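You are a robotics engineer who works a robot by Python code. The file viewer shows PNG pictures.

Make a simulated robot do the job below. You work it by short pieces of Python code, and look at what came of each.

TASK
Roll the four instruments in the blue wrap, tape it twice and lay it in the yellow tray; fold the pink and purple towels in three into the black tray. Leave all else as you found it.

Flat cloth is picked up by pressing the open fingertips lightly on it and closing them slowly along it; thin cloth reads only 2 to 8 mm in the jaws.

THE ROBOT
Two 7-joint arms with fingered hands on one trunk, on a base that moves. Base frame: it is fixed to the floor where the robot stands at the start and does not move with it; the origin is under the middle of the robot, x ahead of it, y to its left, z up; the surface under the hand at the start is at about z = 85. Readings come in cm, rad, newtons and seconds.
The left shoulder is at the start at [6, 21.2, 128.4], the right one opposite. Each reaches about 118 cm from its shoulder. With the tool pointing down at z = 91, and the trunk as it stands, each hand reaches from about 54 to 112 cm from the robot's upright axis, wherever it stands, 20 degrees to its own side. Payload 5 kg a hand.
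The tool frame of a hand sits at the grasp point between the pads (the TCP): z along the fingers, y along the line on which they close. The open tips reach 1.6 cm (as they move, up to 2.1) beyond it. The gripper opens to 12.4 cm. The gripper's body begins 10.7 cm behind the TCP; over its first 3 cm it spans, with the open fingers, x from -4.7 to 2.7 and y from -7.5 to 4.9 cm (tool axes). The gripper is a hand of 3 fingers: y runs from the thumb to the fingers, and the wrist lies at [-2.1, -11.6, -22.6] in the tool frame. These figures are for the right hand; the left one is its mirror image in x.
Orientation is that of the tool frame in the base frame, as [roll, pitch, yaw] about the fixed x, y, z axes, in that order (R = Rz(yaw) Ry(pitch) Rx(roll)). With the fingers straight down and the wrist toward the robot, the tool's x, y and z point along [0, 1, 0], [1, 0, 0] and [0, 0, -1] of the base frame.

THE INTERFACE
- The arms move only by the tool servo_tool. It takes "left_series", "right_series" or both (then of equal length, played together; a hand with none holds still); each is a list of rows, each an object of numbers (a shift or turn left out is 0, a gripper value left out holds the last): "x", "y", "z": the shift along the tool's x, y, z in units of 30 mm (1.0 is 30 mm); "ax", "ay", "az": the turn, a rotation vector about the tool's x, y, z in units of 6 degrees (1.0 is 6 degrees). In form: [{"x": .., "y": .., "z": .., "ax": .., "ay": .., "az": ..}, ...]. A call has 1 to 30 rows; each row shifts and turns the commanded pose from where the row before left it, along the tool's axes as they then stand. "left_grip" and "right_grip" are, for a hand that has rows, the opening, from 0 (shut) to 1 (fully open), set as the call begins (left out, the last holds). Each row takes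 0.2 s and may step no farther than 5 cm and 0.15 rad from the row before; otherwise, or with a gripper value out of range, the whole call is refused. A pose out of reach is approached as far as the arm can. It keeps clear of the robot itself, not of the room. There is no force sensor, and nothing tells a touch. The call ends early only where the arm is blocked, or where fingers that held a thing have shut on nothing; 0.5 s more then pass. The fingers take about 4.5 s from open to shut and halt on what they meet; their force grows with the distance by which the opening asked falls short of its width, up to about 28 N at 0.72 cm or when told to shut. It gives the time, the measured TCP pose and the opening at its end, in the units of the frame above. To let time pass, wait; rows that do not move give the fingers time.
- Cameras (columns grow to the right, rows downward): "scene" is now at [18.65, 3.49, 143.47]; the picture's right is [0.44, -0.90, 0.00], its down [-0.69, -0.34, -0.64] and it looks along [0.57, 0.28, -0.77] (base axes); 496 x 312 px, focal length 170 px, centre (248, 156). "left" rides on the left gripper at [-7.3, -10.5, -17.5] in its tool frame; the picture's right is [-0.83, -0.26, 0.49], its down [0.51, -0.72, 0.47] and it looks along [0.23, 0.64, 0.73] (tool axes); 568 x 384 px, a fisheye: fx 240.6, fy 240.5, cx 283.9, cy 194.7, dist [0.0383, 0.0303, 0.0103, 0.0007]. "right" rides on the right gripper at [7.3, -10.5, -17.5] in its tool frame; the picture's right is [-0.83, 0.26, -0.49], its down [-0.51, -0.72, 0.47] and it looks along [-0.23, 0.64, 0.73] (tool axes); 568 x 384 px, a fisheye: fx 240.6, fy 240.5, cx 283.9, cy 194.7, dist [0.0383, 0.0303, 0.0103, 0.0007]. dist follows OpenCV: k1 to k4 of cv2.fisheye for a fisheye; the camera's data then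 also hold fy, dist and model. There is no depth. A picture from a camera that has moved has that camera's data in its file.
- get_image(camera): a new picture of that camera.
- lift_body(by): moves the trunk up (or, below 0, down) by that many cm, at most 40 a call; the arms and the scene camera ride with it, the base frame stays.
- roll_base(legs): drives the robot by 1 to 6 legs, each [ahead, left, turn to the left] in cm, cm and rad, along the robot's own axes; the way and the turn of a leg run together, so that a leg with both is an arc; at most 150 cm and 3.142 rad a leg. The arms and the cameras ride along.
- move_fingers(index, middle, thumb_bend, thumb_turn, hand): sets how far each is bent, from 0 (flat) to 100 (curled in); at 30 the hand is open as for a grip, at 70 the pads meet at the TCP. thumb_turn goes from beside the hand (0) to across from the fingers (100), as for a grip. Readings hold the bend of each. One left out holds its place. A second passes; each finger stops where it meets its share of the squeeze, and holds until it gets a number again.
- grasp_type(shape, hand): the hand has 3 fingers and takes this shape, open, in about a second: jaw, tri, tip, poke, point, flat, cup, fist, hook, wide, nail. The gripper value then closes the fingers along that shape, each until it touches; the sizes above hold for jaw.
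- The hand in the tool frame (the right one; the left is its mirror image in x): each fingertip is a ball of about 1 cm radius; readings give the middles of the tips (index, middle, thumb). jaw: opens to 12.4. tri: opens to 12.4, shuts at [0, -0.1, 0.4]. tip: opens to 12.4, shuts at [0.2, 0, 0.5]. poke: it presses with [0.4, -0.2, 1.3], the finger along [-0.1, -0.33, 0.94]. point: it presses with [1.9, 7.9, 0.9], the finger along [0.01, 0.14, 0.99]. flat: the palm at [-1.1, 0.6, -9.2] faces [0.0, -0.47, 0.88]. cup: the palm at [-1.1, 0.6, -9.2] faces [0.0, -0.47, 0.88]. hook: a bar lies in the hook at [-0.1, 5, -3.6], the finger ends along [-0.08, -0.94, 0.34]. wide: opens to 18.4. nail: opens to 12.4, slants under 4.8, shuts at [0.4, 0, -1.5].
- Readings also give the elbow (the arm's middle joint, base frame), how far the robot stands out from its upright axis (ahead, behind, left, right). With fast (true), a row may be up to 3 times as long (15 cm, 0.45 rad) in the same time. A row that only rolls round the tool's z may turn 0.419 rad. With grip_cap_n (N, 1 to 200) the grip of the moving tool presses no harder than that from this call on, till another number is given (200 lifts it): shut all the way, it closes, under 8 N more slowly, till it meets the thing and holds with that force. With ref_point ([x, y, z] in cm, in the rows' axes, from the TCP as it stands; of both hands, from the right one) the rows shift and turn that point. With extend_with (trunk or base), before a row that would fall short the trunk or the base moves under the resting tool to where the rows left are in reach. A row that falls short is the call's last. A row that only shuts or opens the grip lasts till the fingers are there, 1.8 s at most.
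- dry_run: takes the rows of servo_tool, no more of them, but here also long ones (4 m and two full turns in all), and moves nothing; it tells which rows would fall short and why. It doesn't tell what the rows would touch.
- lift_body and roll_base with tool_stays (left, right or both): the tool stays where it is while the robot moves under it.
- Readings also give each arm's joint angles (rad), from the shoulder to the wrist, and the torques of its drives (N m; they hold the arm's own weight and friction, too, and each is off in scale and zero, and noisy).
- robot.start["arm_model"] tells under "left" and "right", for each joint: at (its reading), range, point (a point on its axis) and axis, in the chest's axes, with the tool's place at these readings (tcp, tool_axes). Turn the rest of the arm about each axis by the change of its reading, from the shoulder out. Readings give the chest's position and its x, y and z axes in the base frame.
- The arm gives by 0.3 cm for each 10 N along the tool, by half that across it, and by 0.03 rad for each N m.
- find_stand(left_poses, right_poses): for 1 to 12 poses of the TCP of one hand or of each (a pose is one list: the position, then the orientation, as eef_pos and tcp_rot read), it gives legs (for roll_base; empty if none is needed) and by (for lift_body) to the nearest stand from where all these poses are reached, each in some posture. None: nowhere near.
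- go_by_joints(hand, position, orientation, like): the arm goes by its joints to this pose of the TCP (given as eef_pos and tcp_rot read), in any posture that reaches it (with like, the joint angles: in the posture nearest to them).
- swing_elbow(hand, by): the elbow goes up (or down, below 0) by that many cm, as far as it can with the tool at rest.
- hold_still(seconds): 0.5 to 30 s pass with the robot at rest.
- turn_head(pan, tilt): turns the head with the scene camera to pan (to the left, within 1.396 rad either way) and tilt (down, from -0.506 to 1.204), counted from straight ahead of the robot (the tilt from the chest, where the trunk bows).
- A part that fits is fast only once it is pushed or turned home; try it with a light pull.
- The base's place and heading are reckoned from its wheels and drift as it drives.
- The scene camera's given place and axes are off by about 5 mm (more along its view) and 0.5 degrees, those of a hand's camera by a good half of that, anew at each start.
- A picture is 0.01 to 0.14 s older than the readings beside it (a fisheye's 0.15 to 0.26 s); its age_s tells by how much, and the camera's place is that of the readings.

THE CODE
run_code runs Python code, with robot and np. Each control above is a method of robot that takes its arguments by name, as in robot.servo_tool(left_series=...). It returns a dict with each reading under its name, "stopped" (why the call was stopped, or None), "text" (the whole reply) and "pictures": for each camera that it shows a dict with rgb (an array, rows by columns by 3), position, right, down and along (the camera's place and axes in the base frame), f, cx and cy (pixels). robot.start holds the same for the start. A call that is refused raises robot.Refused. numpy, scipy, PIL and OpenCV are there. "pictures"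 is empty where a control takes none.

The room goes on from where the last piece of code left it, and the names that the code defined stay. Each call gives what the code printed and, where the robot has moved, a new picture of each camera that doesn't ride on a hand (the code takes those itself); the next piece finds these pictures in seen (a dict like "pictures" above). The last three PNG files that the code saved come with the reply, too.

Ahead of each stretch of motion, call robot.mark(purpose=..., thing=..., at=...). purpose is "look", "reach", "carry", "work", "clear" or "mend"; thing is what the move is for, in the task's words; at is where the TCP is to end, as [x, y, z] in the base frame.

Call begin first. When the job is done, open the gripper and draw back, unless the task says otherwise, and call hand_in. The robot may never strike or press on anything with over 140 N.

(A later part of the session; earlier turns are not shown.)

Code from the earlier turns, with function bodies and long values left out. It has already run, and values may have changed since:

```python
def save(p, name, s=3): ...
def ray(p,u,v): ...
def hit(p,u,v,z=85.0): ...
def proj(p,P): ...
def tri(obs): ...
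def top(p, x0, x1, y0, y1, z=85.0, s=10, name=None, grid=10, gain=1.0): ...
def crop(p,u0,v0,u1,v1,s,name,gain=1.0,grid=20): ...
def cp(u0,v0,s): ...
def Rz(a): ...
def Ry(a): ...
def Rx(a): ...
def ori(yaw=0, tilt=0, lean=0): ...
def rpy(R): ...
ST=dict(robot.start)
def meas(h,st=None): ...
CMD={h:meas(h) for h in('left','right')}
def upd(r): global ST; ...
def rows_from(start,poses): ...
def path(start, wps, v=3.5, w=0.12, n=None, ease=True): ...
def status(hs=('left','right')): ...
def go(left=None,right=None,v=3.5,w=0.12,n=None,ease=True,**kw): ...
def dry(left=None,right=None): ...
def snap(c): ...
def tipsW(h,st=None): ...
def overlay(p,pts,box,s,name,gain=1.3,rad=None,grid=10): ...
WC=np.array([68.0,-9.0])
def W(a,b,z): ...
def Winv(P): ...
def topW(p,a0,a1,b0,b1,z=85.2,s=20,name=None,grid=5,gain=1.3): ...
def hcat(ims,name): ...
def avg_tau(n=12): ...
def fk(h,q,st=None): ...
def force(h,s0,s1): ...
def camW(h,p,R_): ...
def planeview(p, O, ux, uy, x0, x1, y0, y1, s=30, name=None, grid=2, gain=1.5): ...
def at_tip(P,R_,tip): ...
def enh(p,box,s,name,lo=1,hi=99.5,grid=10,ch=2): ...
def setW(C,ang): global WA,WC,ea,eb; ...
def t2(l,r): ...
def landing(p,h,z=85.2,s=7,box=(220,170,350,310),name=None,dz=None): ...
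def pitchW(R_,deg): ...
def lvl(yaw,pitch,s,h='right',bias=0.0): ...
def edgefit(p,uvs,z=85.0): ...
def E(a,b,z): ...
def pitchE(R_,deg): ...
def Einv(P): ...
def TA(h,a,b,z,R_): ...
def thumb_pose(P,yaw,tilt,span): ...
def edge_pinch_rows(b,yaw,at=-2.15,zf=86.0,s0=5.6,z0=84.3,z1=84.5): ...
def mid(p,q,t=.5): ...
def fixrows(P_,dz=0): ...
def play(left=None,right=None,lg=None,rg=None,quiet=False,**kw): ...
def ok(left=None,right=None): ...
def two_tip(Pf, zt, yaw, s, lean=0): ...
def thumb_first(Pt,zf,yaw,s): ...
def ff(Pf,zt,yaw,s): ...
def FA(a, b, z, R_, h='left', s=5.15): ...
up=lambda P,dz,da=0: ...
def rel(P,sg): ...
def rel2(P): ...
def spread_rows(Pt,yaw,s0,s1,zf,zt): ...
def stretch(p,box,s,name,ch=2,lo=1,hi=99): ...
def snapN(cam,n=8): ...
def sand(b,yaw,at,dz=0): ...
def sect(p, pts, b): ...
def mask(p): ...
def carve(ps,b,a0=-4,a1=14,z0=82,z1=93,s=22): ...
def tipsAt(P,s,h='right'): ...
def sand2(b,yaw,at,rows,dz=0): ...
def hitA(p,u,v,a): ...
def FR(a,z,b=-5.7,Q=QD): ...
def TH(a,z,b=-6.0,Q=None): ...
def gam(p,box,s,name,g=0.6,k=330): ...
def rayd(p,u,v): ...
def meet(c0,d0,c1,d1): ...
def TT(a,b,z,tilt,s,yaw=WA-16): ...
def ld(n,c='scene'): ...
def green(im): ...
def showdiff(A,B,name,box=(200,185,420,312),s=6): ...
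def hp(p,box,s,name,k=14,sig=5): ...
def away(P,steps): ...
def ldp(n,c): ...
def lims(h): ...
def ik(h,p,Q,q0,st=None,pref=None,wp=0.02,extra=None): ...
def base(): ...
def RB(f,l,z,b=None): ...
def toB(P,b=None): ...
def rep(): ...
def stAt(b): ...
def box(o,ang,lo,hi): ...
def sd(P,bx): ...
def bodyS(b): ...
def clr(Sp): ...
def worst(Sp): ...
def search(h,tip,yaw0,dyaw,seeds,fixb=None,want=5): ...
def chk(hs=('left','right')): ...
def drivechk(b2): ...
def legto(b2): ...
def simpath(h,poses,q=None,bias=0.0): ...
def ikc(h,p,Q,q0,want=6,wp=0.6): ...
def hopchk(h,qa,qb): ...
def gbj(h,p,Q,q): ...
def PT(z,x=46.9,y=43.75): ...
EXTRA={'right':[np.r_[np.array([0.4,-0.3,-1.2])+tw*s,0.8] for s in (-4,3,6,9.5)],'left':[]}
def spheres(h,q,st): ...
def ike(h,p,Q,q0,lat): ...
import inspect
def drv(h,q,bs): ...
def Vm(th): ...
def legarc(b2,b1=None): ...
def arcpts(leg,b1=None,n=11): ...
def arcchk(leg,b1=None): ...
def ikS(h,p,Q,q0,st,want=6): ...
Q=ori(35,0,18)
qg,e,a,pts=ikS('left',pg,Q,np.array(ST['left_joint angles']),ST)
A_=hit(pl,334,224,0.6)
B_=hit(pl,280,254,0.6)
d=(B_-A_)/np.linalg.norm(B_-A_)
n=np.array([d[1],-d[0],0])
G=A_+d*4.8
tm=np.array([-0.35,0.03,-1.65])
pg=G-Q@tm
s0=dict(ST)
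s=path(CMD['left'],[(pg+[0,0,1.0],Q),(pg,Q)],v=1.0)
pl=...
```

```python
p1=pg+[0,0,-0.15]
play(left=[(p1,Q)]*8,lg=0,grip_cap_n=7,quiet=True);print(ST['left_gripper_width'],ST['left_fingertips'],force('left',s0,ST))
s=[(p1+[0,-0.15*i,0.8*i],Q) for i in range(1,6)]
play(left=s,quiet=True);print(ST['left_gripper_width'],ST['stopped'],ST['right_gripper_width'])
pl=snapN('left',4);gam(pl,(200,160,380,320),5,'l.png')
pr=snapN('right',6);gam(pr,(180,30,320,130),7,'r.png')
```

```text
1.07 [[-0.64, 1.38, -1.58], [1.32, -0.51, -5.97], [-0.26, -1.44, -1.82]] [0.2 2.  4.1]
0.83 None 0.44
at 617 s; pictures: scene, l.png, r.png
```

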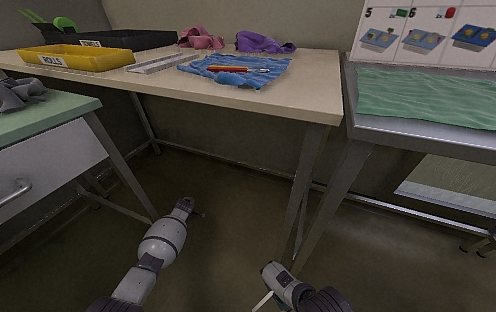

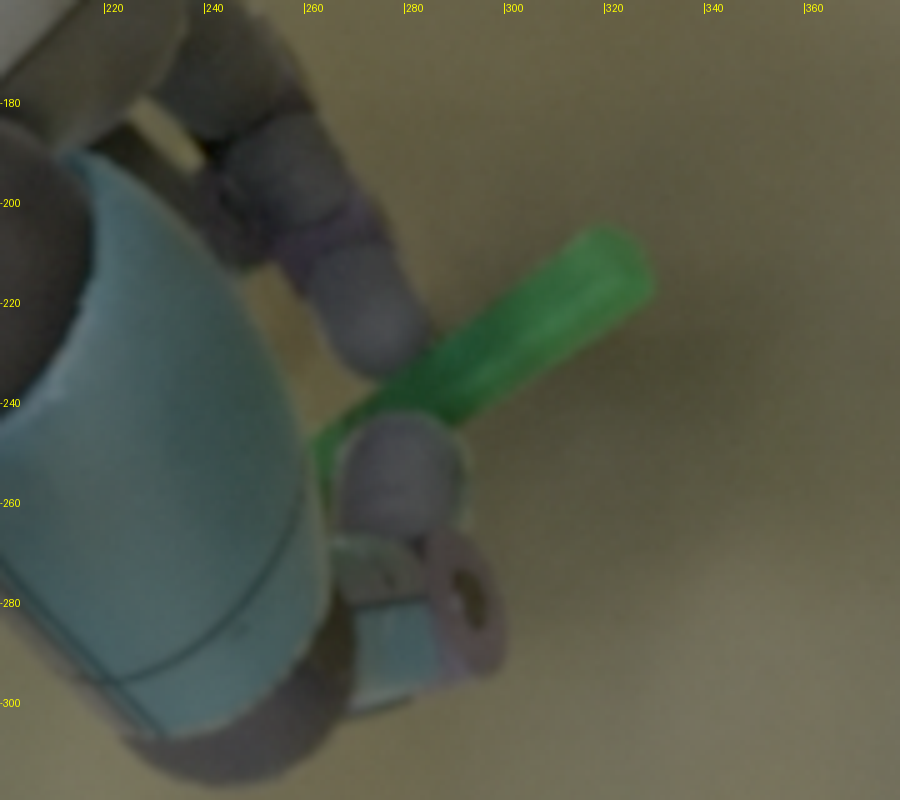

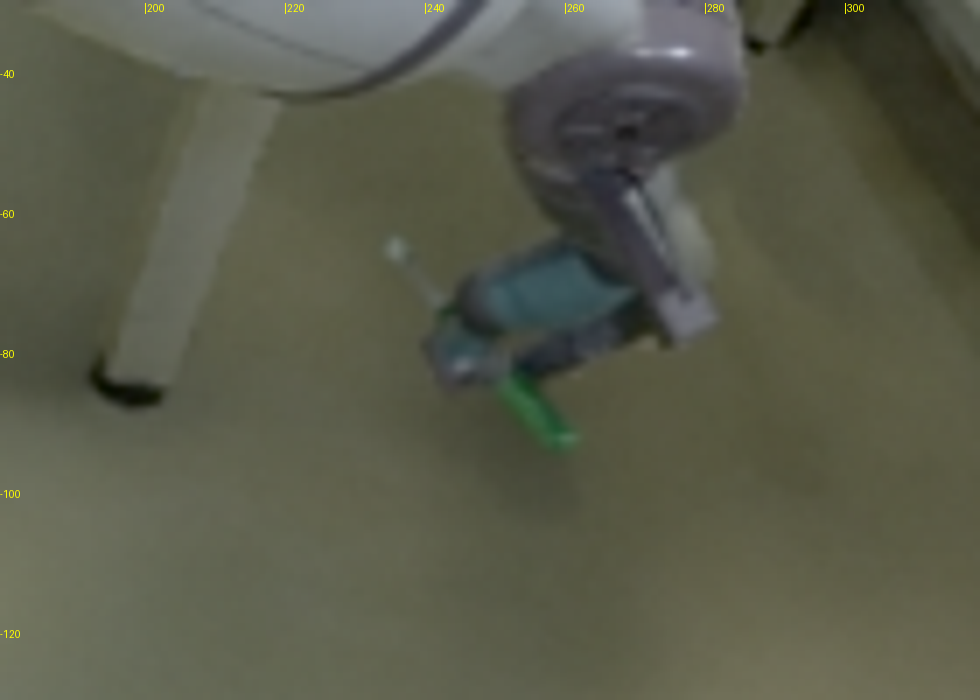

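```python
dT=Q.T@d;print(dT)
EXTRA['left']=[np.r_[tm+[0,0,0.3]+dT*k,0.8] for k in(-4.8,4,7.5,10.8)]
hd=np.degrees(base()[2])
pm=np.array([59,13,11.]);Qm=ori(32,0,14)
s=path(CMD['left'],[(CMD['left'][0]+[0.5,-6,3],Q),(pm,Qm)],v=3.2)
qm,e,a,pts=ik('left',pm,Qm,np.array(ST['left_joint angles']))
pt=RB(53,18,30);Qt=ori(hd-12,4,8)
qt,e,a,pts=ike('left',pt,Qt,np.array([0.194,0.396,-0.059,2.429,0.023,-0.862,0.33]),32);print(e,qt.round(2),hopchk('left',qm,qt),worst(spheres('left',qt,ST)[0]))
if ok(left=s) and hopchk('left',qm,qt)[0]>3:
    robot.mark(purpose='mend',thing='green instrument, carried out from under the table',at=[float(x) for x in pt])
    play(left=s,quiet=True);print(ST['left_gripper_width'])
    hc=hopchk('left',np.array(ST['left_joint angles']),qt);print(hc)
    if hc[0]>3: gbj('left',pt,Qt,qt)
    chk();print(ST['left_gripper_width'],ST['right_gripper_width'])
    pl=snapN('left',4);gam(pl,(100,100,420,340),3,'l.png')
```

```text
[0.93867456 0.16083785 0.30499385]
1.4801316820134498e-12 [ 0.37  0.25 -0.15  2.44 -0.02 -1.23  0.04] (10.0, 'gleg', 23) (20.3, 'gleg', 23)
0.69
(10.6, 'gleg', 23)
None t 621.9 dq [ 0. -0.  0. -0.  0. -0.  0.] pos [34.79, -3.67, 30.0]
left clear (20.4, 'gleg', 23) elbow [-19. -18.  40.] q [0.367, 0.244, -0.147, 2.436, -0.016, -1.229, 0.042]
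right clear (3.7, 'nleg', 15) elbow [ 14. -75.  40.] q [0.384, 0.279, -0.307, 2.417, 0.166, -1.26, -0.087]
0.68 0.44
at 622 s; pictures: scene, l.png
```

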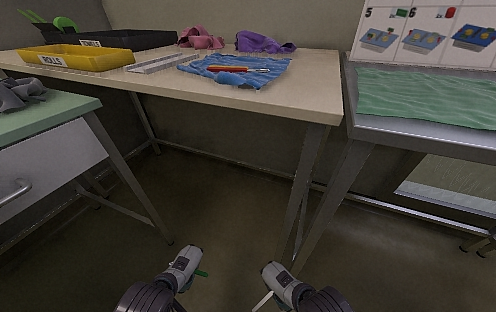

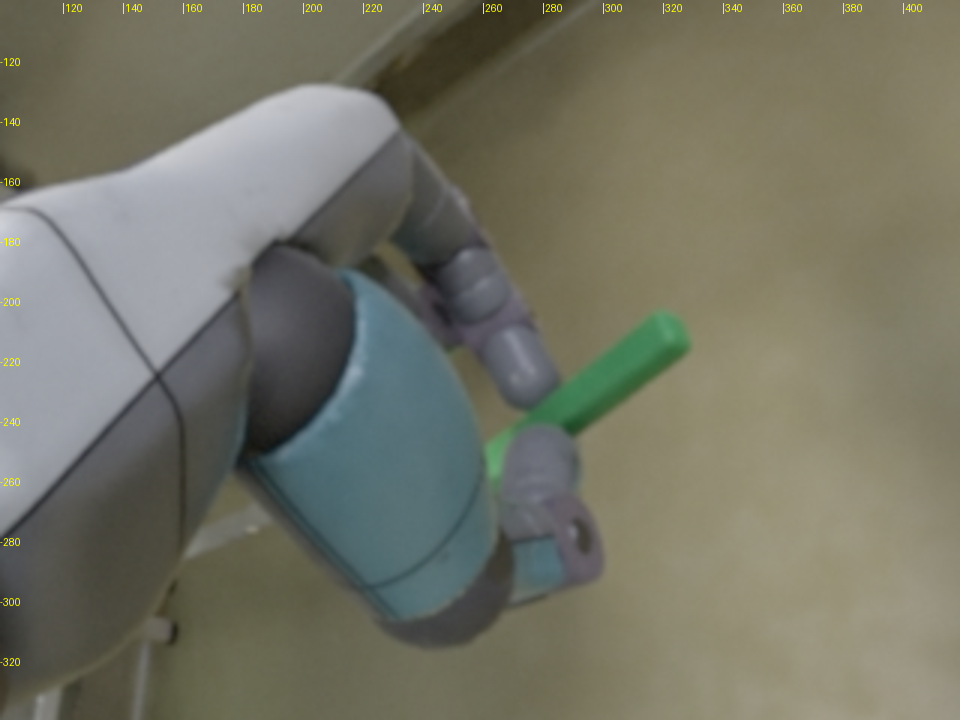

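```python
def risechk(b):
    w=[]
    for h in('left','right'):
        Sp=spheres(h,np.array(ST[h+'_joint angles']),stAt(b))[0]
        for dz in np.arange(0,56,3.):
            S2=Sp.copy();S2[:,2]+=dz;w.append(worst(S2)+(h,dz))
    return sorted(w)[:1]
for b in [(-10,-42,0.3),(-10,-38,0.2),(-11,-36,0.148),(-9,-44,0.4)]:
    print(b,arcchk(legarc(b))[:2],risechk(b))
```

```text
(-10, -42, 0.3) [(4.0, 'nleg', 15, 'right', 0), (4.3, 'nleg', 15, 'right', 1)] [(8.3, 'ntop', 15, 'right', np.float64(39.0))]
(-10, -38, 0.2) [(4.0, 'nleg', 15, 'right', 0), (4.2, 'nleg', 15, 'right', 1)] [(6.0, 'top', 13, 'left', np.float64(48.0))]
(-11, -36, 0.148) [(4.0, 'nleg', 15, 'right', 0), (4.2, 'nleg', 15, 'right', 1)] [(5.8, 'top', 13, 'left', np.float64(45.0))]
(-9, -44, 0.4) [(4.0, 'nleg', 15, 'right', 0), (4.4, 'nleg', 15, 'right', 1)] [(7.7, 'ntop', 15, 'right', np.float64(39.0))]
at 622 s; pictures: none, as the robot has not moved
```

```python
b=(-10,-38,0.2)
robot.mark(purpose='mend',thing='green instrument and tweezers, carried back up to the blue wrap',at=[float(x) for x in RB(53,18,84,b)])
r=robot.roll_base(legs=[legarc(b)]);upd(r);print(r['stopped']);rep();print(ST['left_gripper_width'],ST['right_gripper_width'])
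if not r['stopped']:
    r=robot.lift_body(by=30);upd(r);print(r['stopped']);rep();print(ST['left_gripper_width'],ST['right_gripper_width'])
for h in('left','right'):CMD[h]=meas(h)
chk()
```

```text
None
chest [15.5  0.3 84.2] bow 47.7 out [59.0, 30.0, 40.0, 41.0] travel [-2.4, 54.0] base (-9.83, -38.59, 0.205)
   left tcp [38.3 -9.4 30. ] elbow [-17.  -7.  39.] q [0.37, 0.244, -0.148, 2.436, -0.017, -1.234, 0.042]
   right tcp [ 38.6 -36.3  27.9] elbow [ -3. -71.  39.] q [0.382, 0.279, -0.307, 2.417, 0.166, -1.26, -0.087]
0.69 0.44
None
chest [  7.4   0.3 114.3] bow 33.9 out [59.0, 29.0, 40.0, 46.0] travel [-32.4, 24.0] base (-9.86, -38.57, 0.205)
   left tcp [38.3 -9.5 59.9] elbow [-16.  -6.  67.] q [0.323, 0.255, -0.171, 2.3, 0.024, -1.279, 0.054]
   right tcp [ 38.6 -36.3  57.9] elbow [  0. -75.  69.] q [0.368, 0.379, -0.38, 2.288, 0.243, -1.272, 0.04]
0.69 0.44
left clear (11.5, 'top', 15) elbow [-16.  -6.  67.] q [0.323, 0.255, -0.171, 2.3, 0.024, -1.279, 0.054]
right clear (8.8, 'nleg', 15) elbow [  0. -75.  69.] q [0.368, 0.379, -0.38, 2.288, 0.243, -1.272, 0.04]
at 628 s; pictures: scene
```

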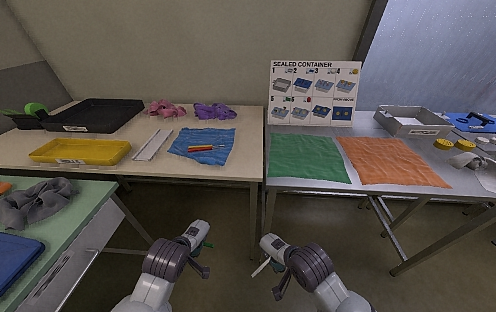

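```python
r=robot.lift_body(by=24);upd(r);print(r['stopped']);rep();print(ST['left_gripper_width'],ST['right_gripper_width'])
for h in('left','right'):CMD[h]=meas(h)
chk()
ps=snapN('scene',8);gam(ps,(0,60,330,260),4,'s.png',g=0.8,k=280)
pl=snapN('left',4);gam(pl,(0,0,568,384),2,'l.png');pr=snapN('right',4);gam(pr,(0,0,568,384),2,'r.png')
```

```text
None
chest [ -1.7   0.3 138.2] bow 6.7 out [59.0, 26.0, 42.0, 50.0] travel [-56.3, 0.0] base (-9.87, -38.57, 0.205)
   left tcp [38.1 -9.5 83.8] elbow [-16.  -5.  92.] q [0.044, 0.284, -0.215, 2.124, 0.073, -1.286, 0.087]
   right tcp [ 38.5 -36.3  81.8] elbow [  2. -78.  94.] q [0.129, 0.459, -0.485, 2.117, 0.34, -1.237, 0.141]
0.69 0.44
left clear (6.2, 'top', 13) elbow [-16.  -5.  92.] q [0.044, 0.284, -0.215, 2.124, 0.073, -1.286, 0.087]
right clear (8.2, 'ntop', 13) elbow [  2. -78.  94.] q [0.129, 0.459, -0.485, 2.117, 0.34, -1.237, 0.141]
at 631 s; pictures: scene, s.png, l.png, r.png
```

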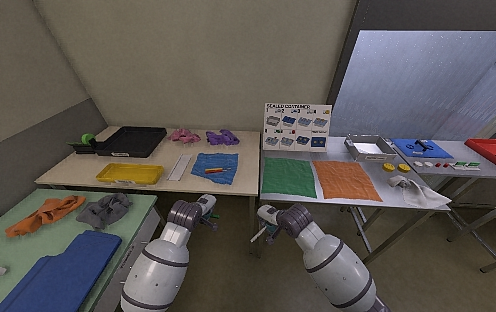

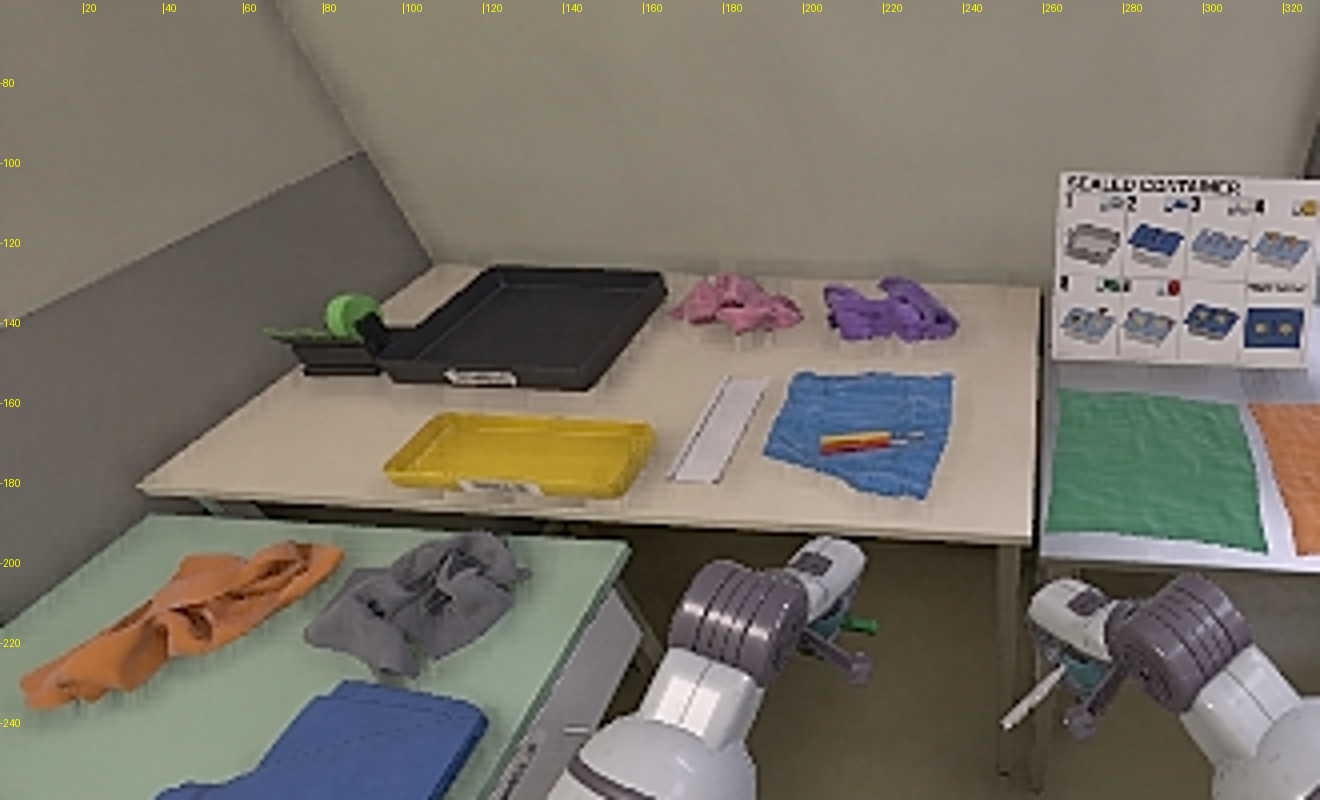

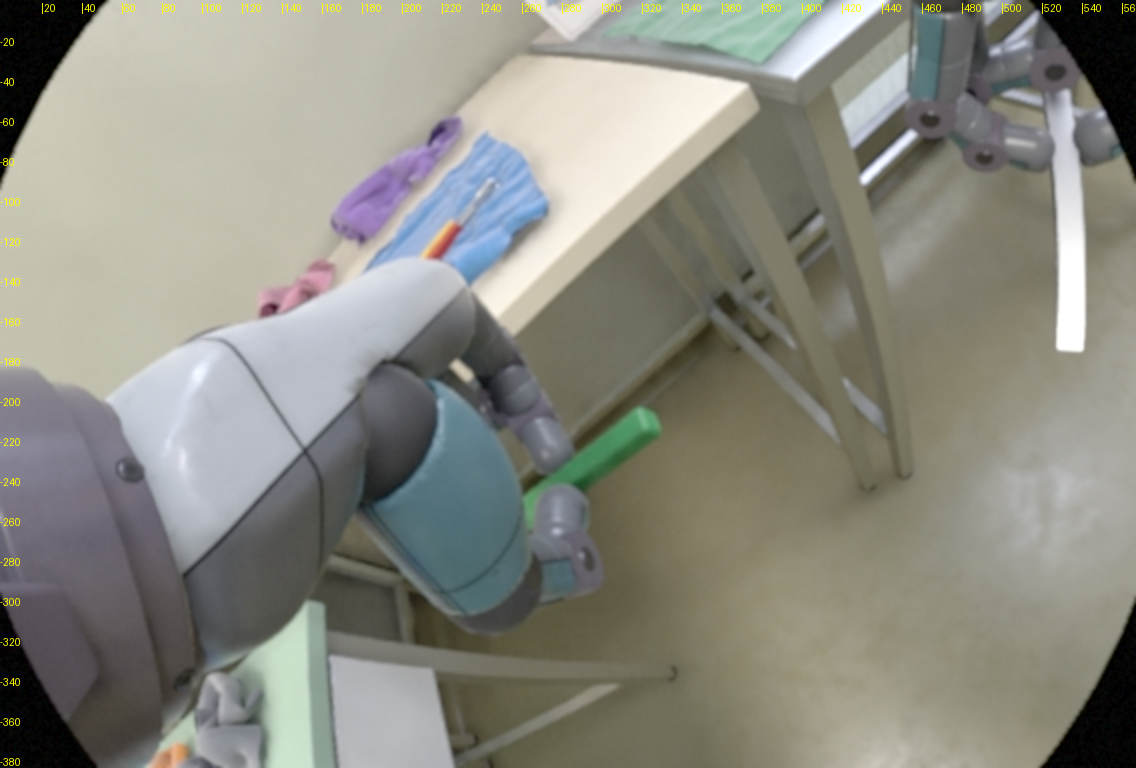

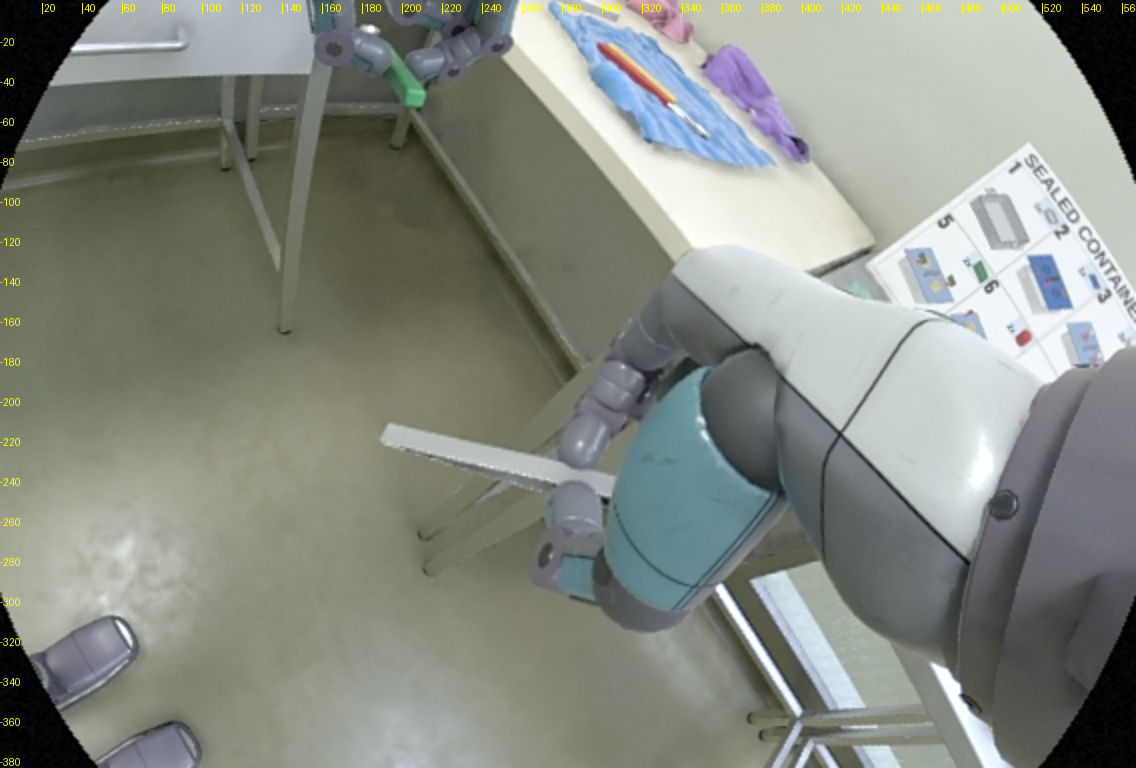

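```python
hd=np.degrees(base()[2])
L=[(RB(53,19,93),ori(hd-3,2,12)),(RB(60,20,101),ori(hd+9,0,18))]
Rr=[(RB(49,-11,91),ori(hd+20,0,8)),(RB(58,-20,101),ori(hd+3,0,22))]
N=max(len(path(CMD['left'],L,3.0)),len(path(CMD['right'],Rr,3.0)))
sl=path(CMD['left'],L,n=N);sr=path(CMD['right'],Rr,n=N)
if ok(sl,sr):
    bb=W(-56,3,0);bb=(bb[0],bb[1],np.radians(8.5))
    robot.mark(purpose='mend',thing='green instrument and tweezers, carried back to the blue wrap',at=[float(x) for x in RB(60,20,101,bb)])
    play(sl,sr,quiet=True);rep();print(ST['left_gripper_width'],ST['right_gripper_width'])
    if not ST['stopped']:
        r=robot.roll_base(legs=[legarc(bb)]);upd(r);print(r['stopped'])
        for h in('left','right'):CMD[h]=meas(h)
        rep();print(ST['left_gripper_width'],ST['right_gripper_width'])
    ps=snapN('scene',8);gam(ps,(120,60,380,260),5,'s.png',g=0.8,k=280)
    pl=snapN('left',4);gam(pl,(0,0,568,384),2,'l.png');pr=snapN('right',4);gam(pr,(0,0,568,384),2,'r.png')
```

```text
chest [ -1.7   0.3 138.1] bow 6.8 out [67.0, 26.0, 37.0, 51.0] travel [-56.3, 0.0] base (-9.86, -38.57, 0.205)
   left tcp [ 44.8  -6.8 101.2] elbow [ 3. -6. 95.] q [0.463, 0.195, -0.328, 2.112, -0.251, -1.885, 0.239]
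   right tcp [ 51.  -46.4 101.2] elbow [ 10. -77.  96.] q [0.309, 0.463, -0.049, 2.142, 0.703, -1.503, 0.468]
0.7 0.44
None
chest [-1.400e+00  1.000e-01  1.381e+02] bow 6.7 out [67.0, 26.0, 37.0, 51.0] travel [-56.3, 0.0] base (-4.7, -11.45, 0.141)
   left tcp [ 52.2  16.8 101.2] elbow [11. 21. 95.] q [0.463, 0.197, -0.326, 2.112, -0.25, -1.885, 0.239]
   right tcp [ 56.  -23.2 101.2] elbow [ 14. -52.  97.] q [0.309, 0.463, -0.049, 2.142, 0.702, -1.503, 0.468]
0.7 0.44
at 637 s; pictures: scene, s.png, l.png, r.png
```

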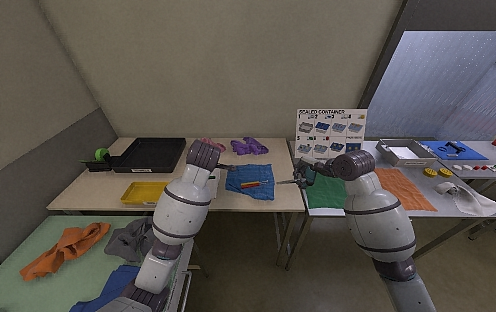

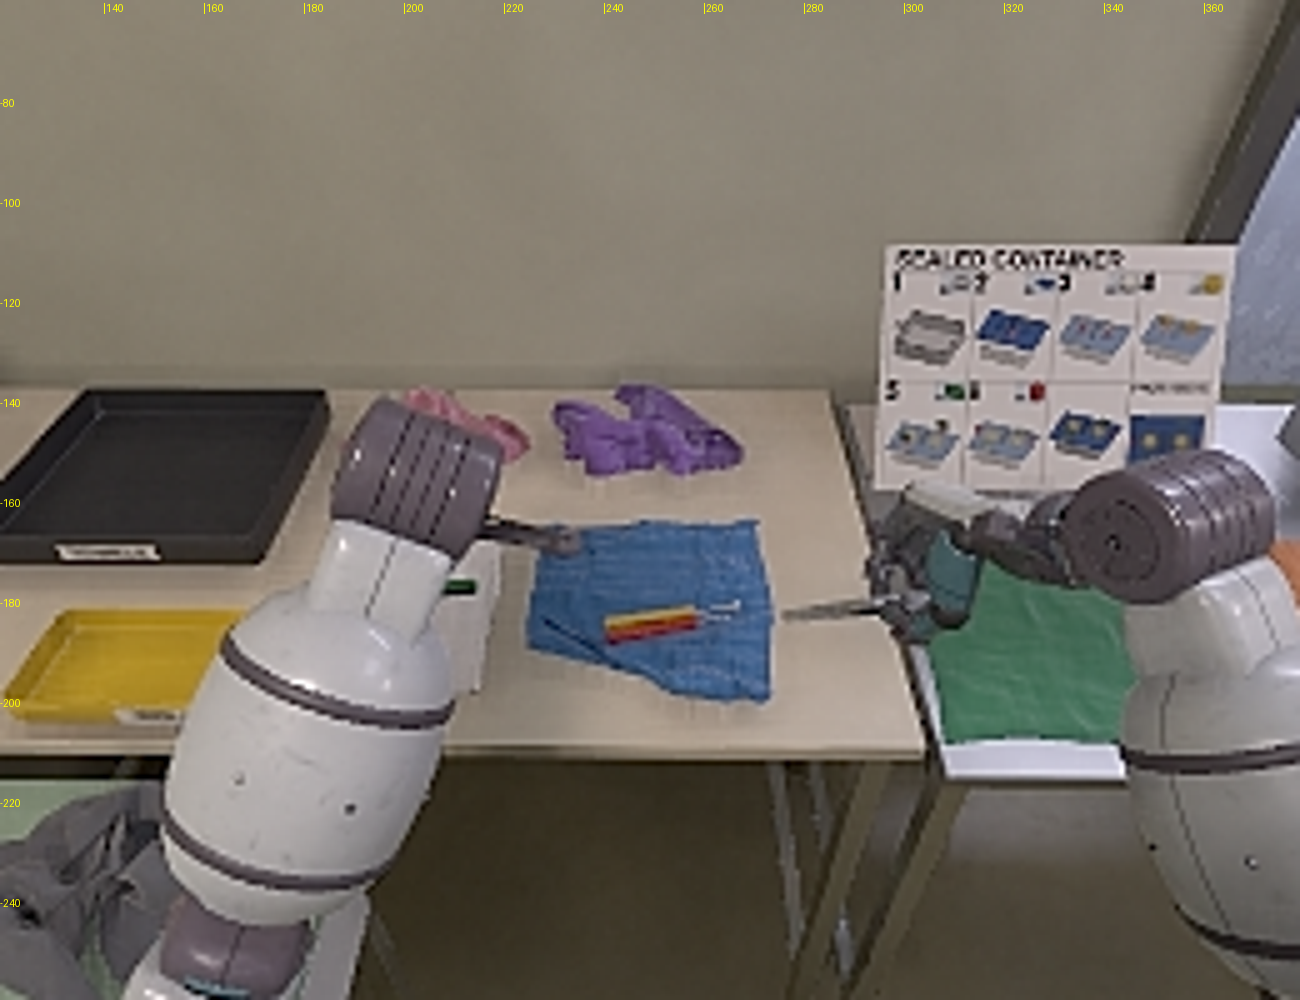

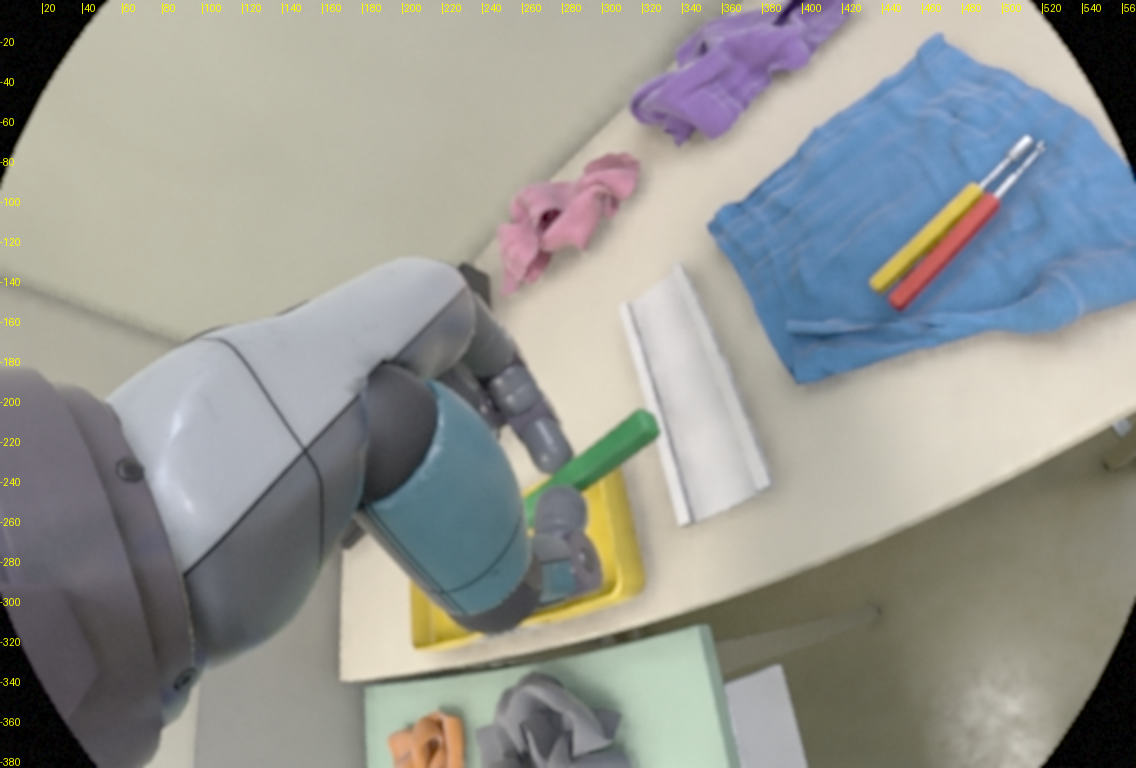

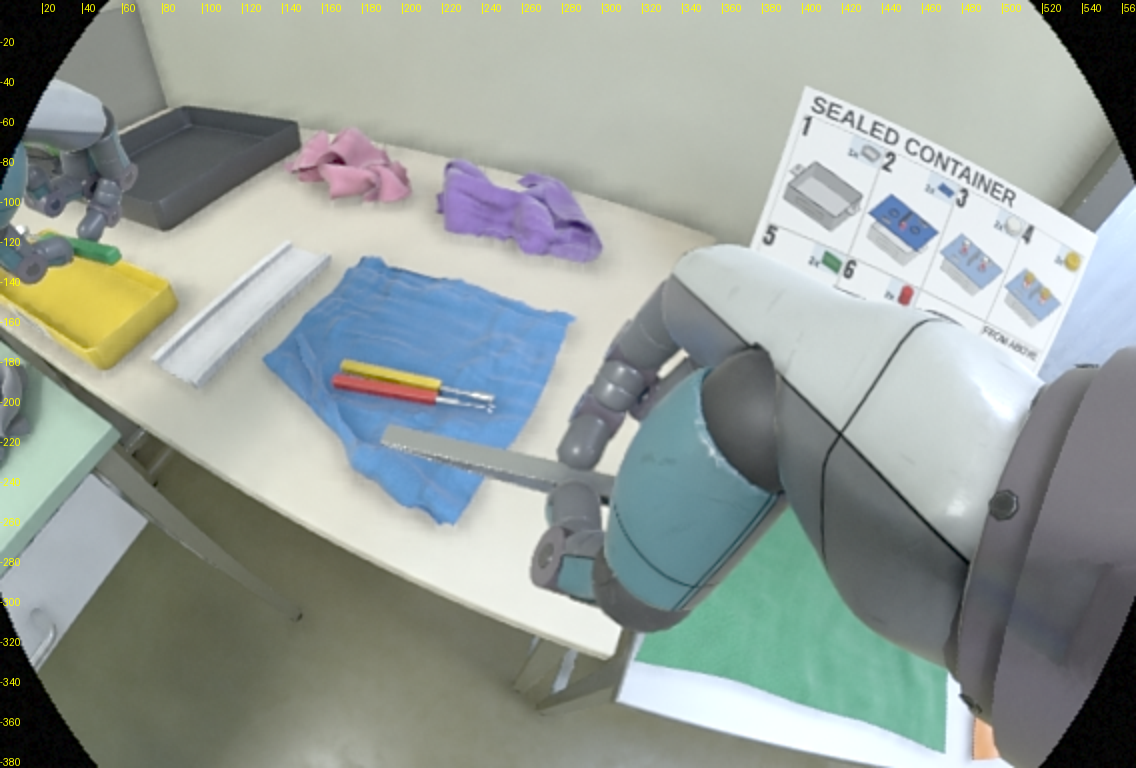

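```python
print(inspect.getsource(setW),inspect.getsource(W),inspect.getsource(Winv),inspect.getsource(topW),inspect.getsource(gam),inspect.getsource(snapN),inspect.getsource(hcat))
def U8(p):
    q=dict(p);q['rgb']=np.clip(p['rgb'],0,255).astype(np.uint8);return q
a1=topW(U8(pl),-6,36,-28,30,z=85.2,s=14,name='a.png',gain=1.1)
a2=topW(U8(pr),-6,36,-28,30,z=85.2,s=14,name='b.png',gain=1.0)
```

```text
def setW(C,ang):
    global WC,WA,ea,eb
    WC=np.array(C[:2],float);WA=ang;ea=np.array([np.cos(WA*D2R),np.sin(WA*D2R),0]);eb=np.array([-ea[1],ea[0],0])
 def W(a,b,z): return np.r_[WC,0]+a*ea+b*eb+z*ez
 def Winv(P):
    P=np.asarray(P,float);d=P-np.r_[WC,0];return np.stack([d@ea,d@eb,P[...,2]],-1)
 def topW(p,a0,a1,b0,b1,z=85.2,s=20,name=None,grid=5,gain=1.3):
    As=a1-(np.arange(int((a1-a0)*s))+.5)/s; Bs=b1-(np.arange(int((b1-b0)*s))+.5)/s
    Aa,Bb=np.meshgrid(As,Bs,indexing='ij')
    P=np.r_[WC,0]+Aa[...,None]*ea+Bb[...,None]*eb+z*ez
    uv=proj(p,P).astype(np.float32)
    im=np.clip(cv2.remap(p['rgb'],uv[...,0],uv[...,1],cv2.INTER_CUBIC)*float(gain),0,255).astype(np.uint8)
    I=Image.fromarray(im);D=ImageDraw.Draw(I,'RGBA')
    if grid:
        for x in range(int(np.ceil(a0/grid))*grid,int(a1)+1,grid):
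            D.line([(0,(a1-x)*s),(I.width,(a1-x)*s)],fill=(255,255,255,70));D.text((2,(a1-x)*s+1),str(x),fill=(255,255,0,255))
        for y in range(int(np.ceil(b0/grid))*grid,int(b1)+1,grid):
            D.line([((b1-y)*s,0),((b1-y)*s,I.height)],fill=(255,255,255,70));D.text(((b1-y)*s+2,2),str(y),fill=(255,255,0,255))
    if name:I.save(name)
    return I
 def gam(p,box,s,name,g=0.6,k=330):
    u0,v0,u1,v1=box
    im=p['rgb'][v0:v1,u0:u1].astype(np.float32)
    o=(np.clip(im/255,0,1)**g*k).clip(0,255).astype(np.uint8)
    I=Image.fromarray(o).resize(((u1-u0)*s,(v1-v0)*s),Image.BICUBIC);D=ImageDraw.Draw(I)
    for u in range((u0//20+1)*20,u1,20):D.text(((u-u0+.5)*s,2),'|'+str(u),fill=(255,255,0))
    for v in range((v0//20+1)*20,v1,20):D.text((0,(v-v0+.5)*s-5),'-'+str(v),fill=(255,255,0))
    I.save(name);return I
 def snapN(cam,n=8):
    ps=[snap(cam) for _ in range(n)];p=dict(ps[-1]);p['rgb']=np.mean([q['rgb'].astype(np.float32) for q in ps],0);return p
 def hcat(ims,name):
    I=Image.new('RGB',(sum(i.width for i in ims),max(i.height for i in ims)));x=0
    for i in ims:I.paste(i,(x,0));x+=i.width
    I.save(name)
at 637 s; pictures: a.png, b.png
```

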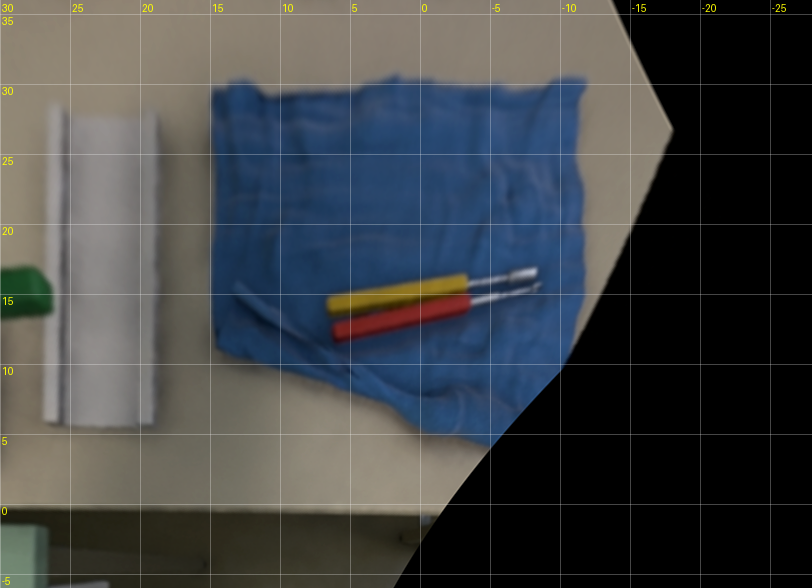

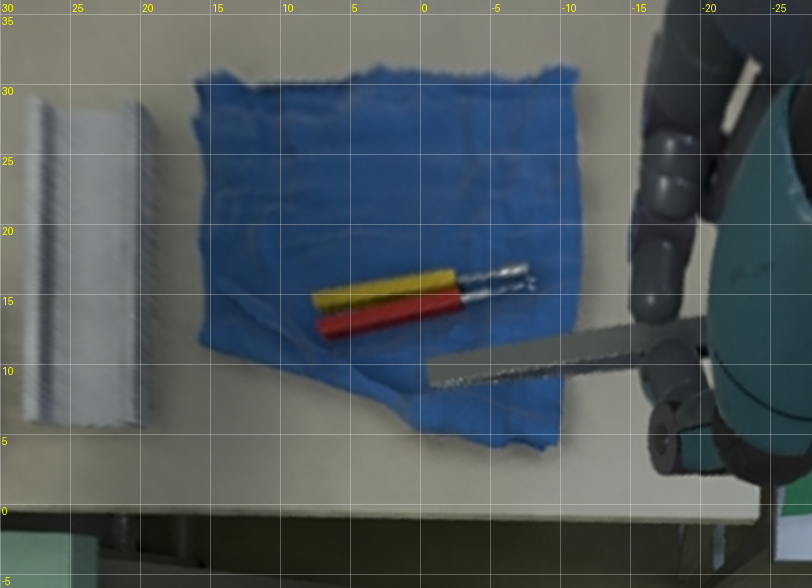

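```python
setW(WC,7.6)
pl=snapN('left',10);pr=snapN('right',10)
gam(pl,(345,5,568,205),5,'l.png',g=1.0,k=330);gam(pr,(120,115,300,275),6,'r.png',g=1.3,k=330)
gam(pr,(0,90,90,150),10,'g.png',g=1,k=280)
```

```text
at 637 s; pictures: l.png, r.png, g.png
```

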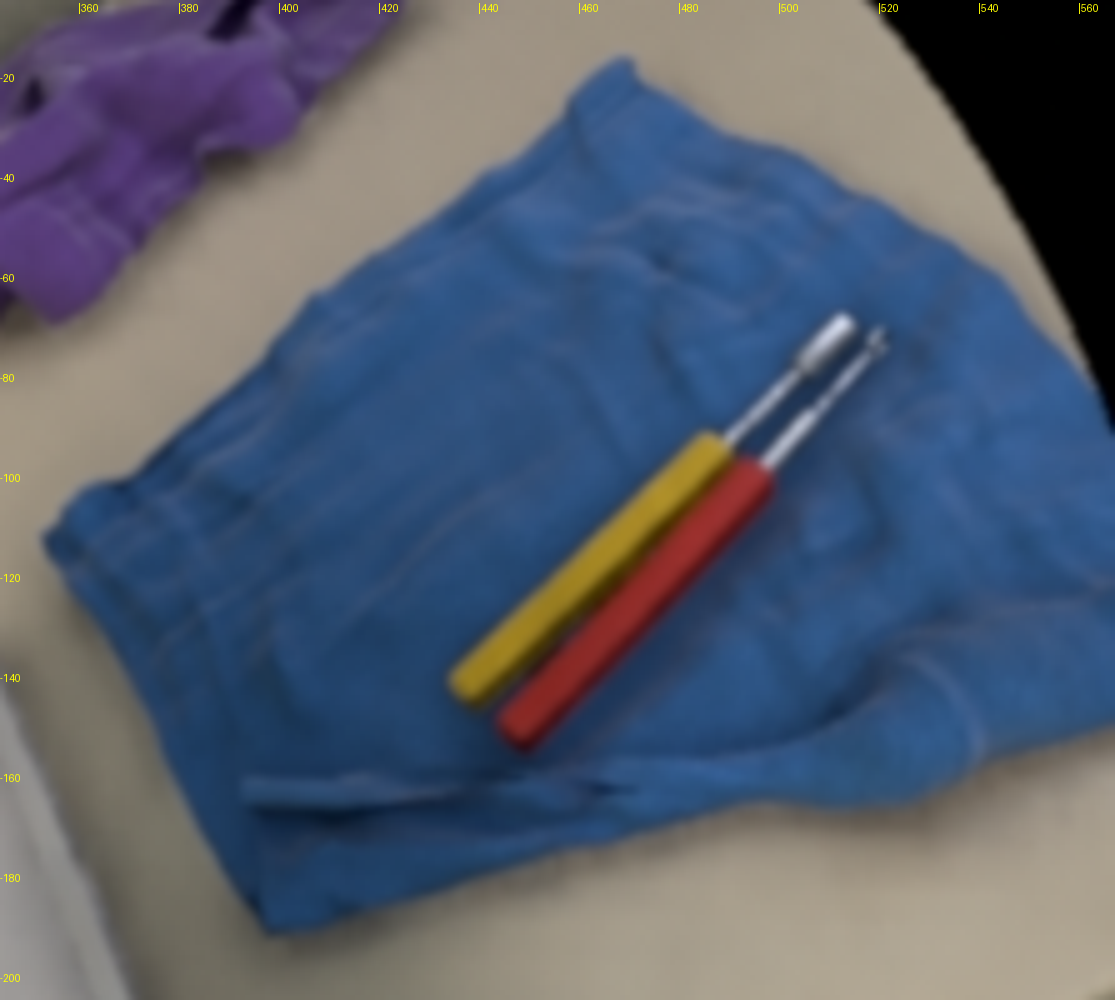

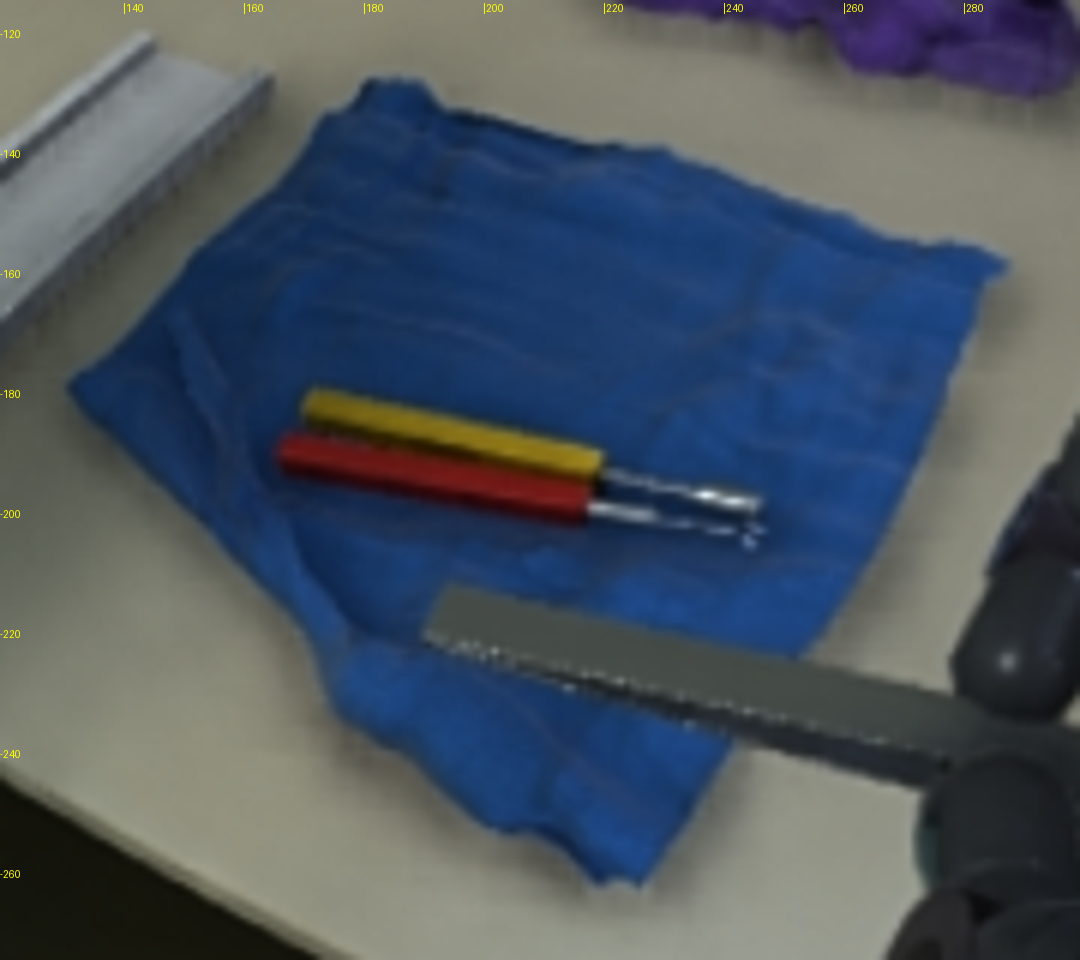

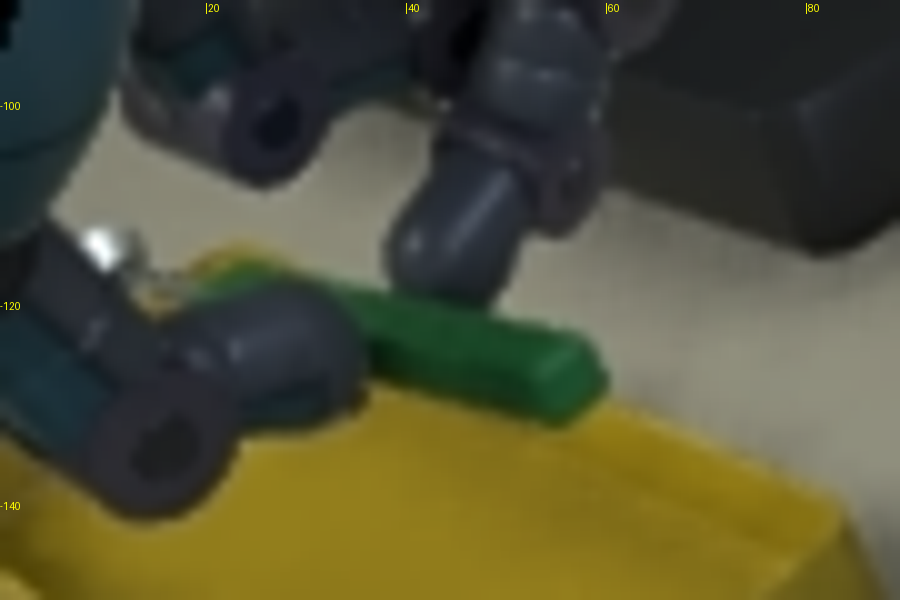

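```python
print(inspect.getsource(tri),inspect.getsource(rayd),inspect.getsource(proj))
gam(pl,(250,185,340,265),10,'l.png',g=1,k=300)
E=tri([(pl,323.5,212.5),(pr,57,127)]);print(E)
pL,QL=meas('left');pR,QR=meas('right')
E=np.array(E[0] if isinstance(E,tuple) else E);print('end tool',QL.T@(E-pL))
print(ST['left_fingertips'],ST['right_fingertips'])
for e in EXTRA['left']:
    P=pL+QL@e[:3];print(e[:3].round(1),proj(pr,P).round(1),proj(pl,P).round(1),proj(ps,P).round(1))
for e in EXTRA['right']:
    P=pR+QR@e[:3];print(e[:3].round(1),proj(pr,P).round(1),proj(ps,P).round(1))
gam(ps,(265,165,325,200),14,'s.png',g=0.8,k=280)
```

```text
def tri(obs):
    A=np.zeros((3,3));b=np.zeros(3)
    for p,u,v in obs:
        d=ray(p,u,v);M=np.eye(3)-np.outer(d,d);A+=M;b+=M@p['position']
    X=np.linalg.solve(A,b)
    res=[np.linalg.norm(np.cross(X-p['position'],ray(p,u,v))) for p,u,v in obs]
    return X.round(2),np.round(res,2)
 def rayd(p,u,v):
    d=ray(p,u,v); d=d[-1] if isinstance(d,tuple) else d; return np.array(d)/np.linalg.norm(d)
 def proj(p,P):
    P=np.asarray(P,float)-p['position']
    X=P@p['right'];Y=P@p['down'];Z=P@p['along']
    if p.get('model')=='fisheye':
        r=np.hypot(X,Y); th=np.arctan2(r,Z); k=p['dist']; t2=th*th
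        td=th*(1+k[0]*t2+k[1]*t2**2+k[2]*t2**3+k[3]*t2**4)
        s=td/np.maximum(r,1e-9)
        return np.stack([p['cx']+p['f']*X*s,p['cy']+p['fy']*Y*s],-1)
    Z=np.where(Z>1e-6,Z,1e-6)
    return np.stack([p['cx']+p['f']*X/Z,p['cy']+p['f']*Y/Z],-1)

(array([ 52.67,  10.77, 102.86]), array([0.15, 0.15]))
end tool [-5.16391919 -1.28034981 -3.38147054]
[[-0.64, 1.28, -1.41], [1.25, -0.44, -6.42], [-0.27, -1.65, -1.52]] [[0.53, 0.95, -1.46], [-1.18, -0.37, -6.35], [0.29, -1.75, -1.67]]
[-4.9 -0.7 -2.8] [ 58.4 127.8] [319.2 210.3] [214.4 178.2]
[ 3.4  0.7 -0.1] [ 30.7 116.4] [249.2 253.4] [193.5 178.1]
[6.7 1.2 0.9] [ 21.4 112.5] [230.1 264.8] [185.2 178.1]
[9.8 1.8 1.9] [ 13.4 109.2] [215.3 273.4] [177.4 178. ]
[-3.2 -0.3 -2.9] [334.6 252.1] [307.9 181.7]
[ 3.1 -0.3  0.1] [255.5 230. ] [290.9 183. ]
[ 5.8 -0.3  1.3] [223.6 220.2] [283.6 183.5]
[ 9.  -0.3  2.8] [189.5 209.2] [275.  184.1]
at 637 s; pictures: l.png, s.png
```

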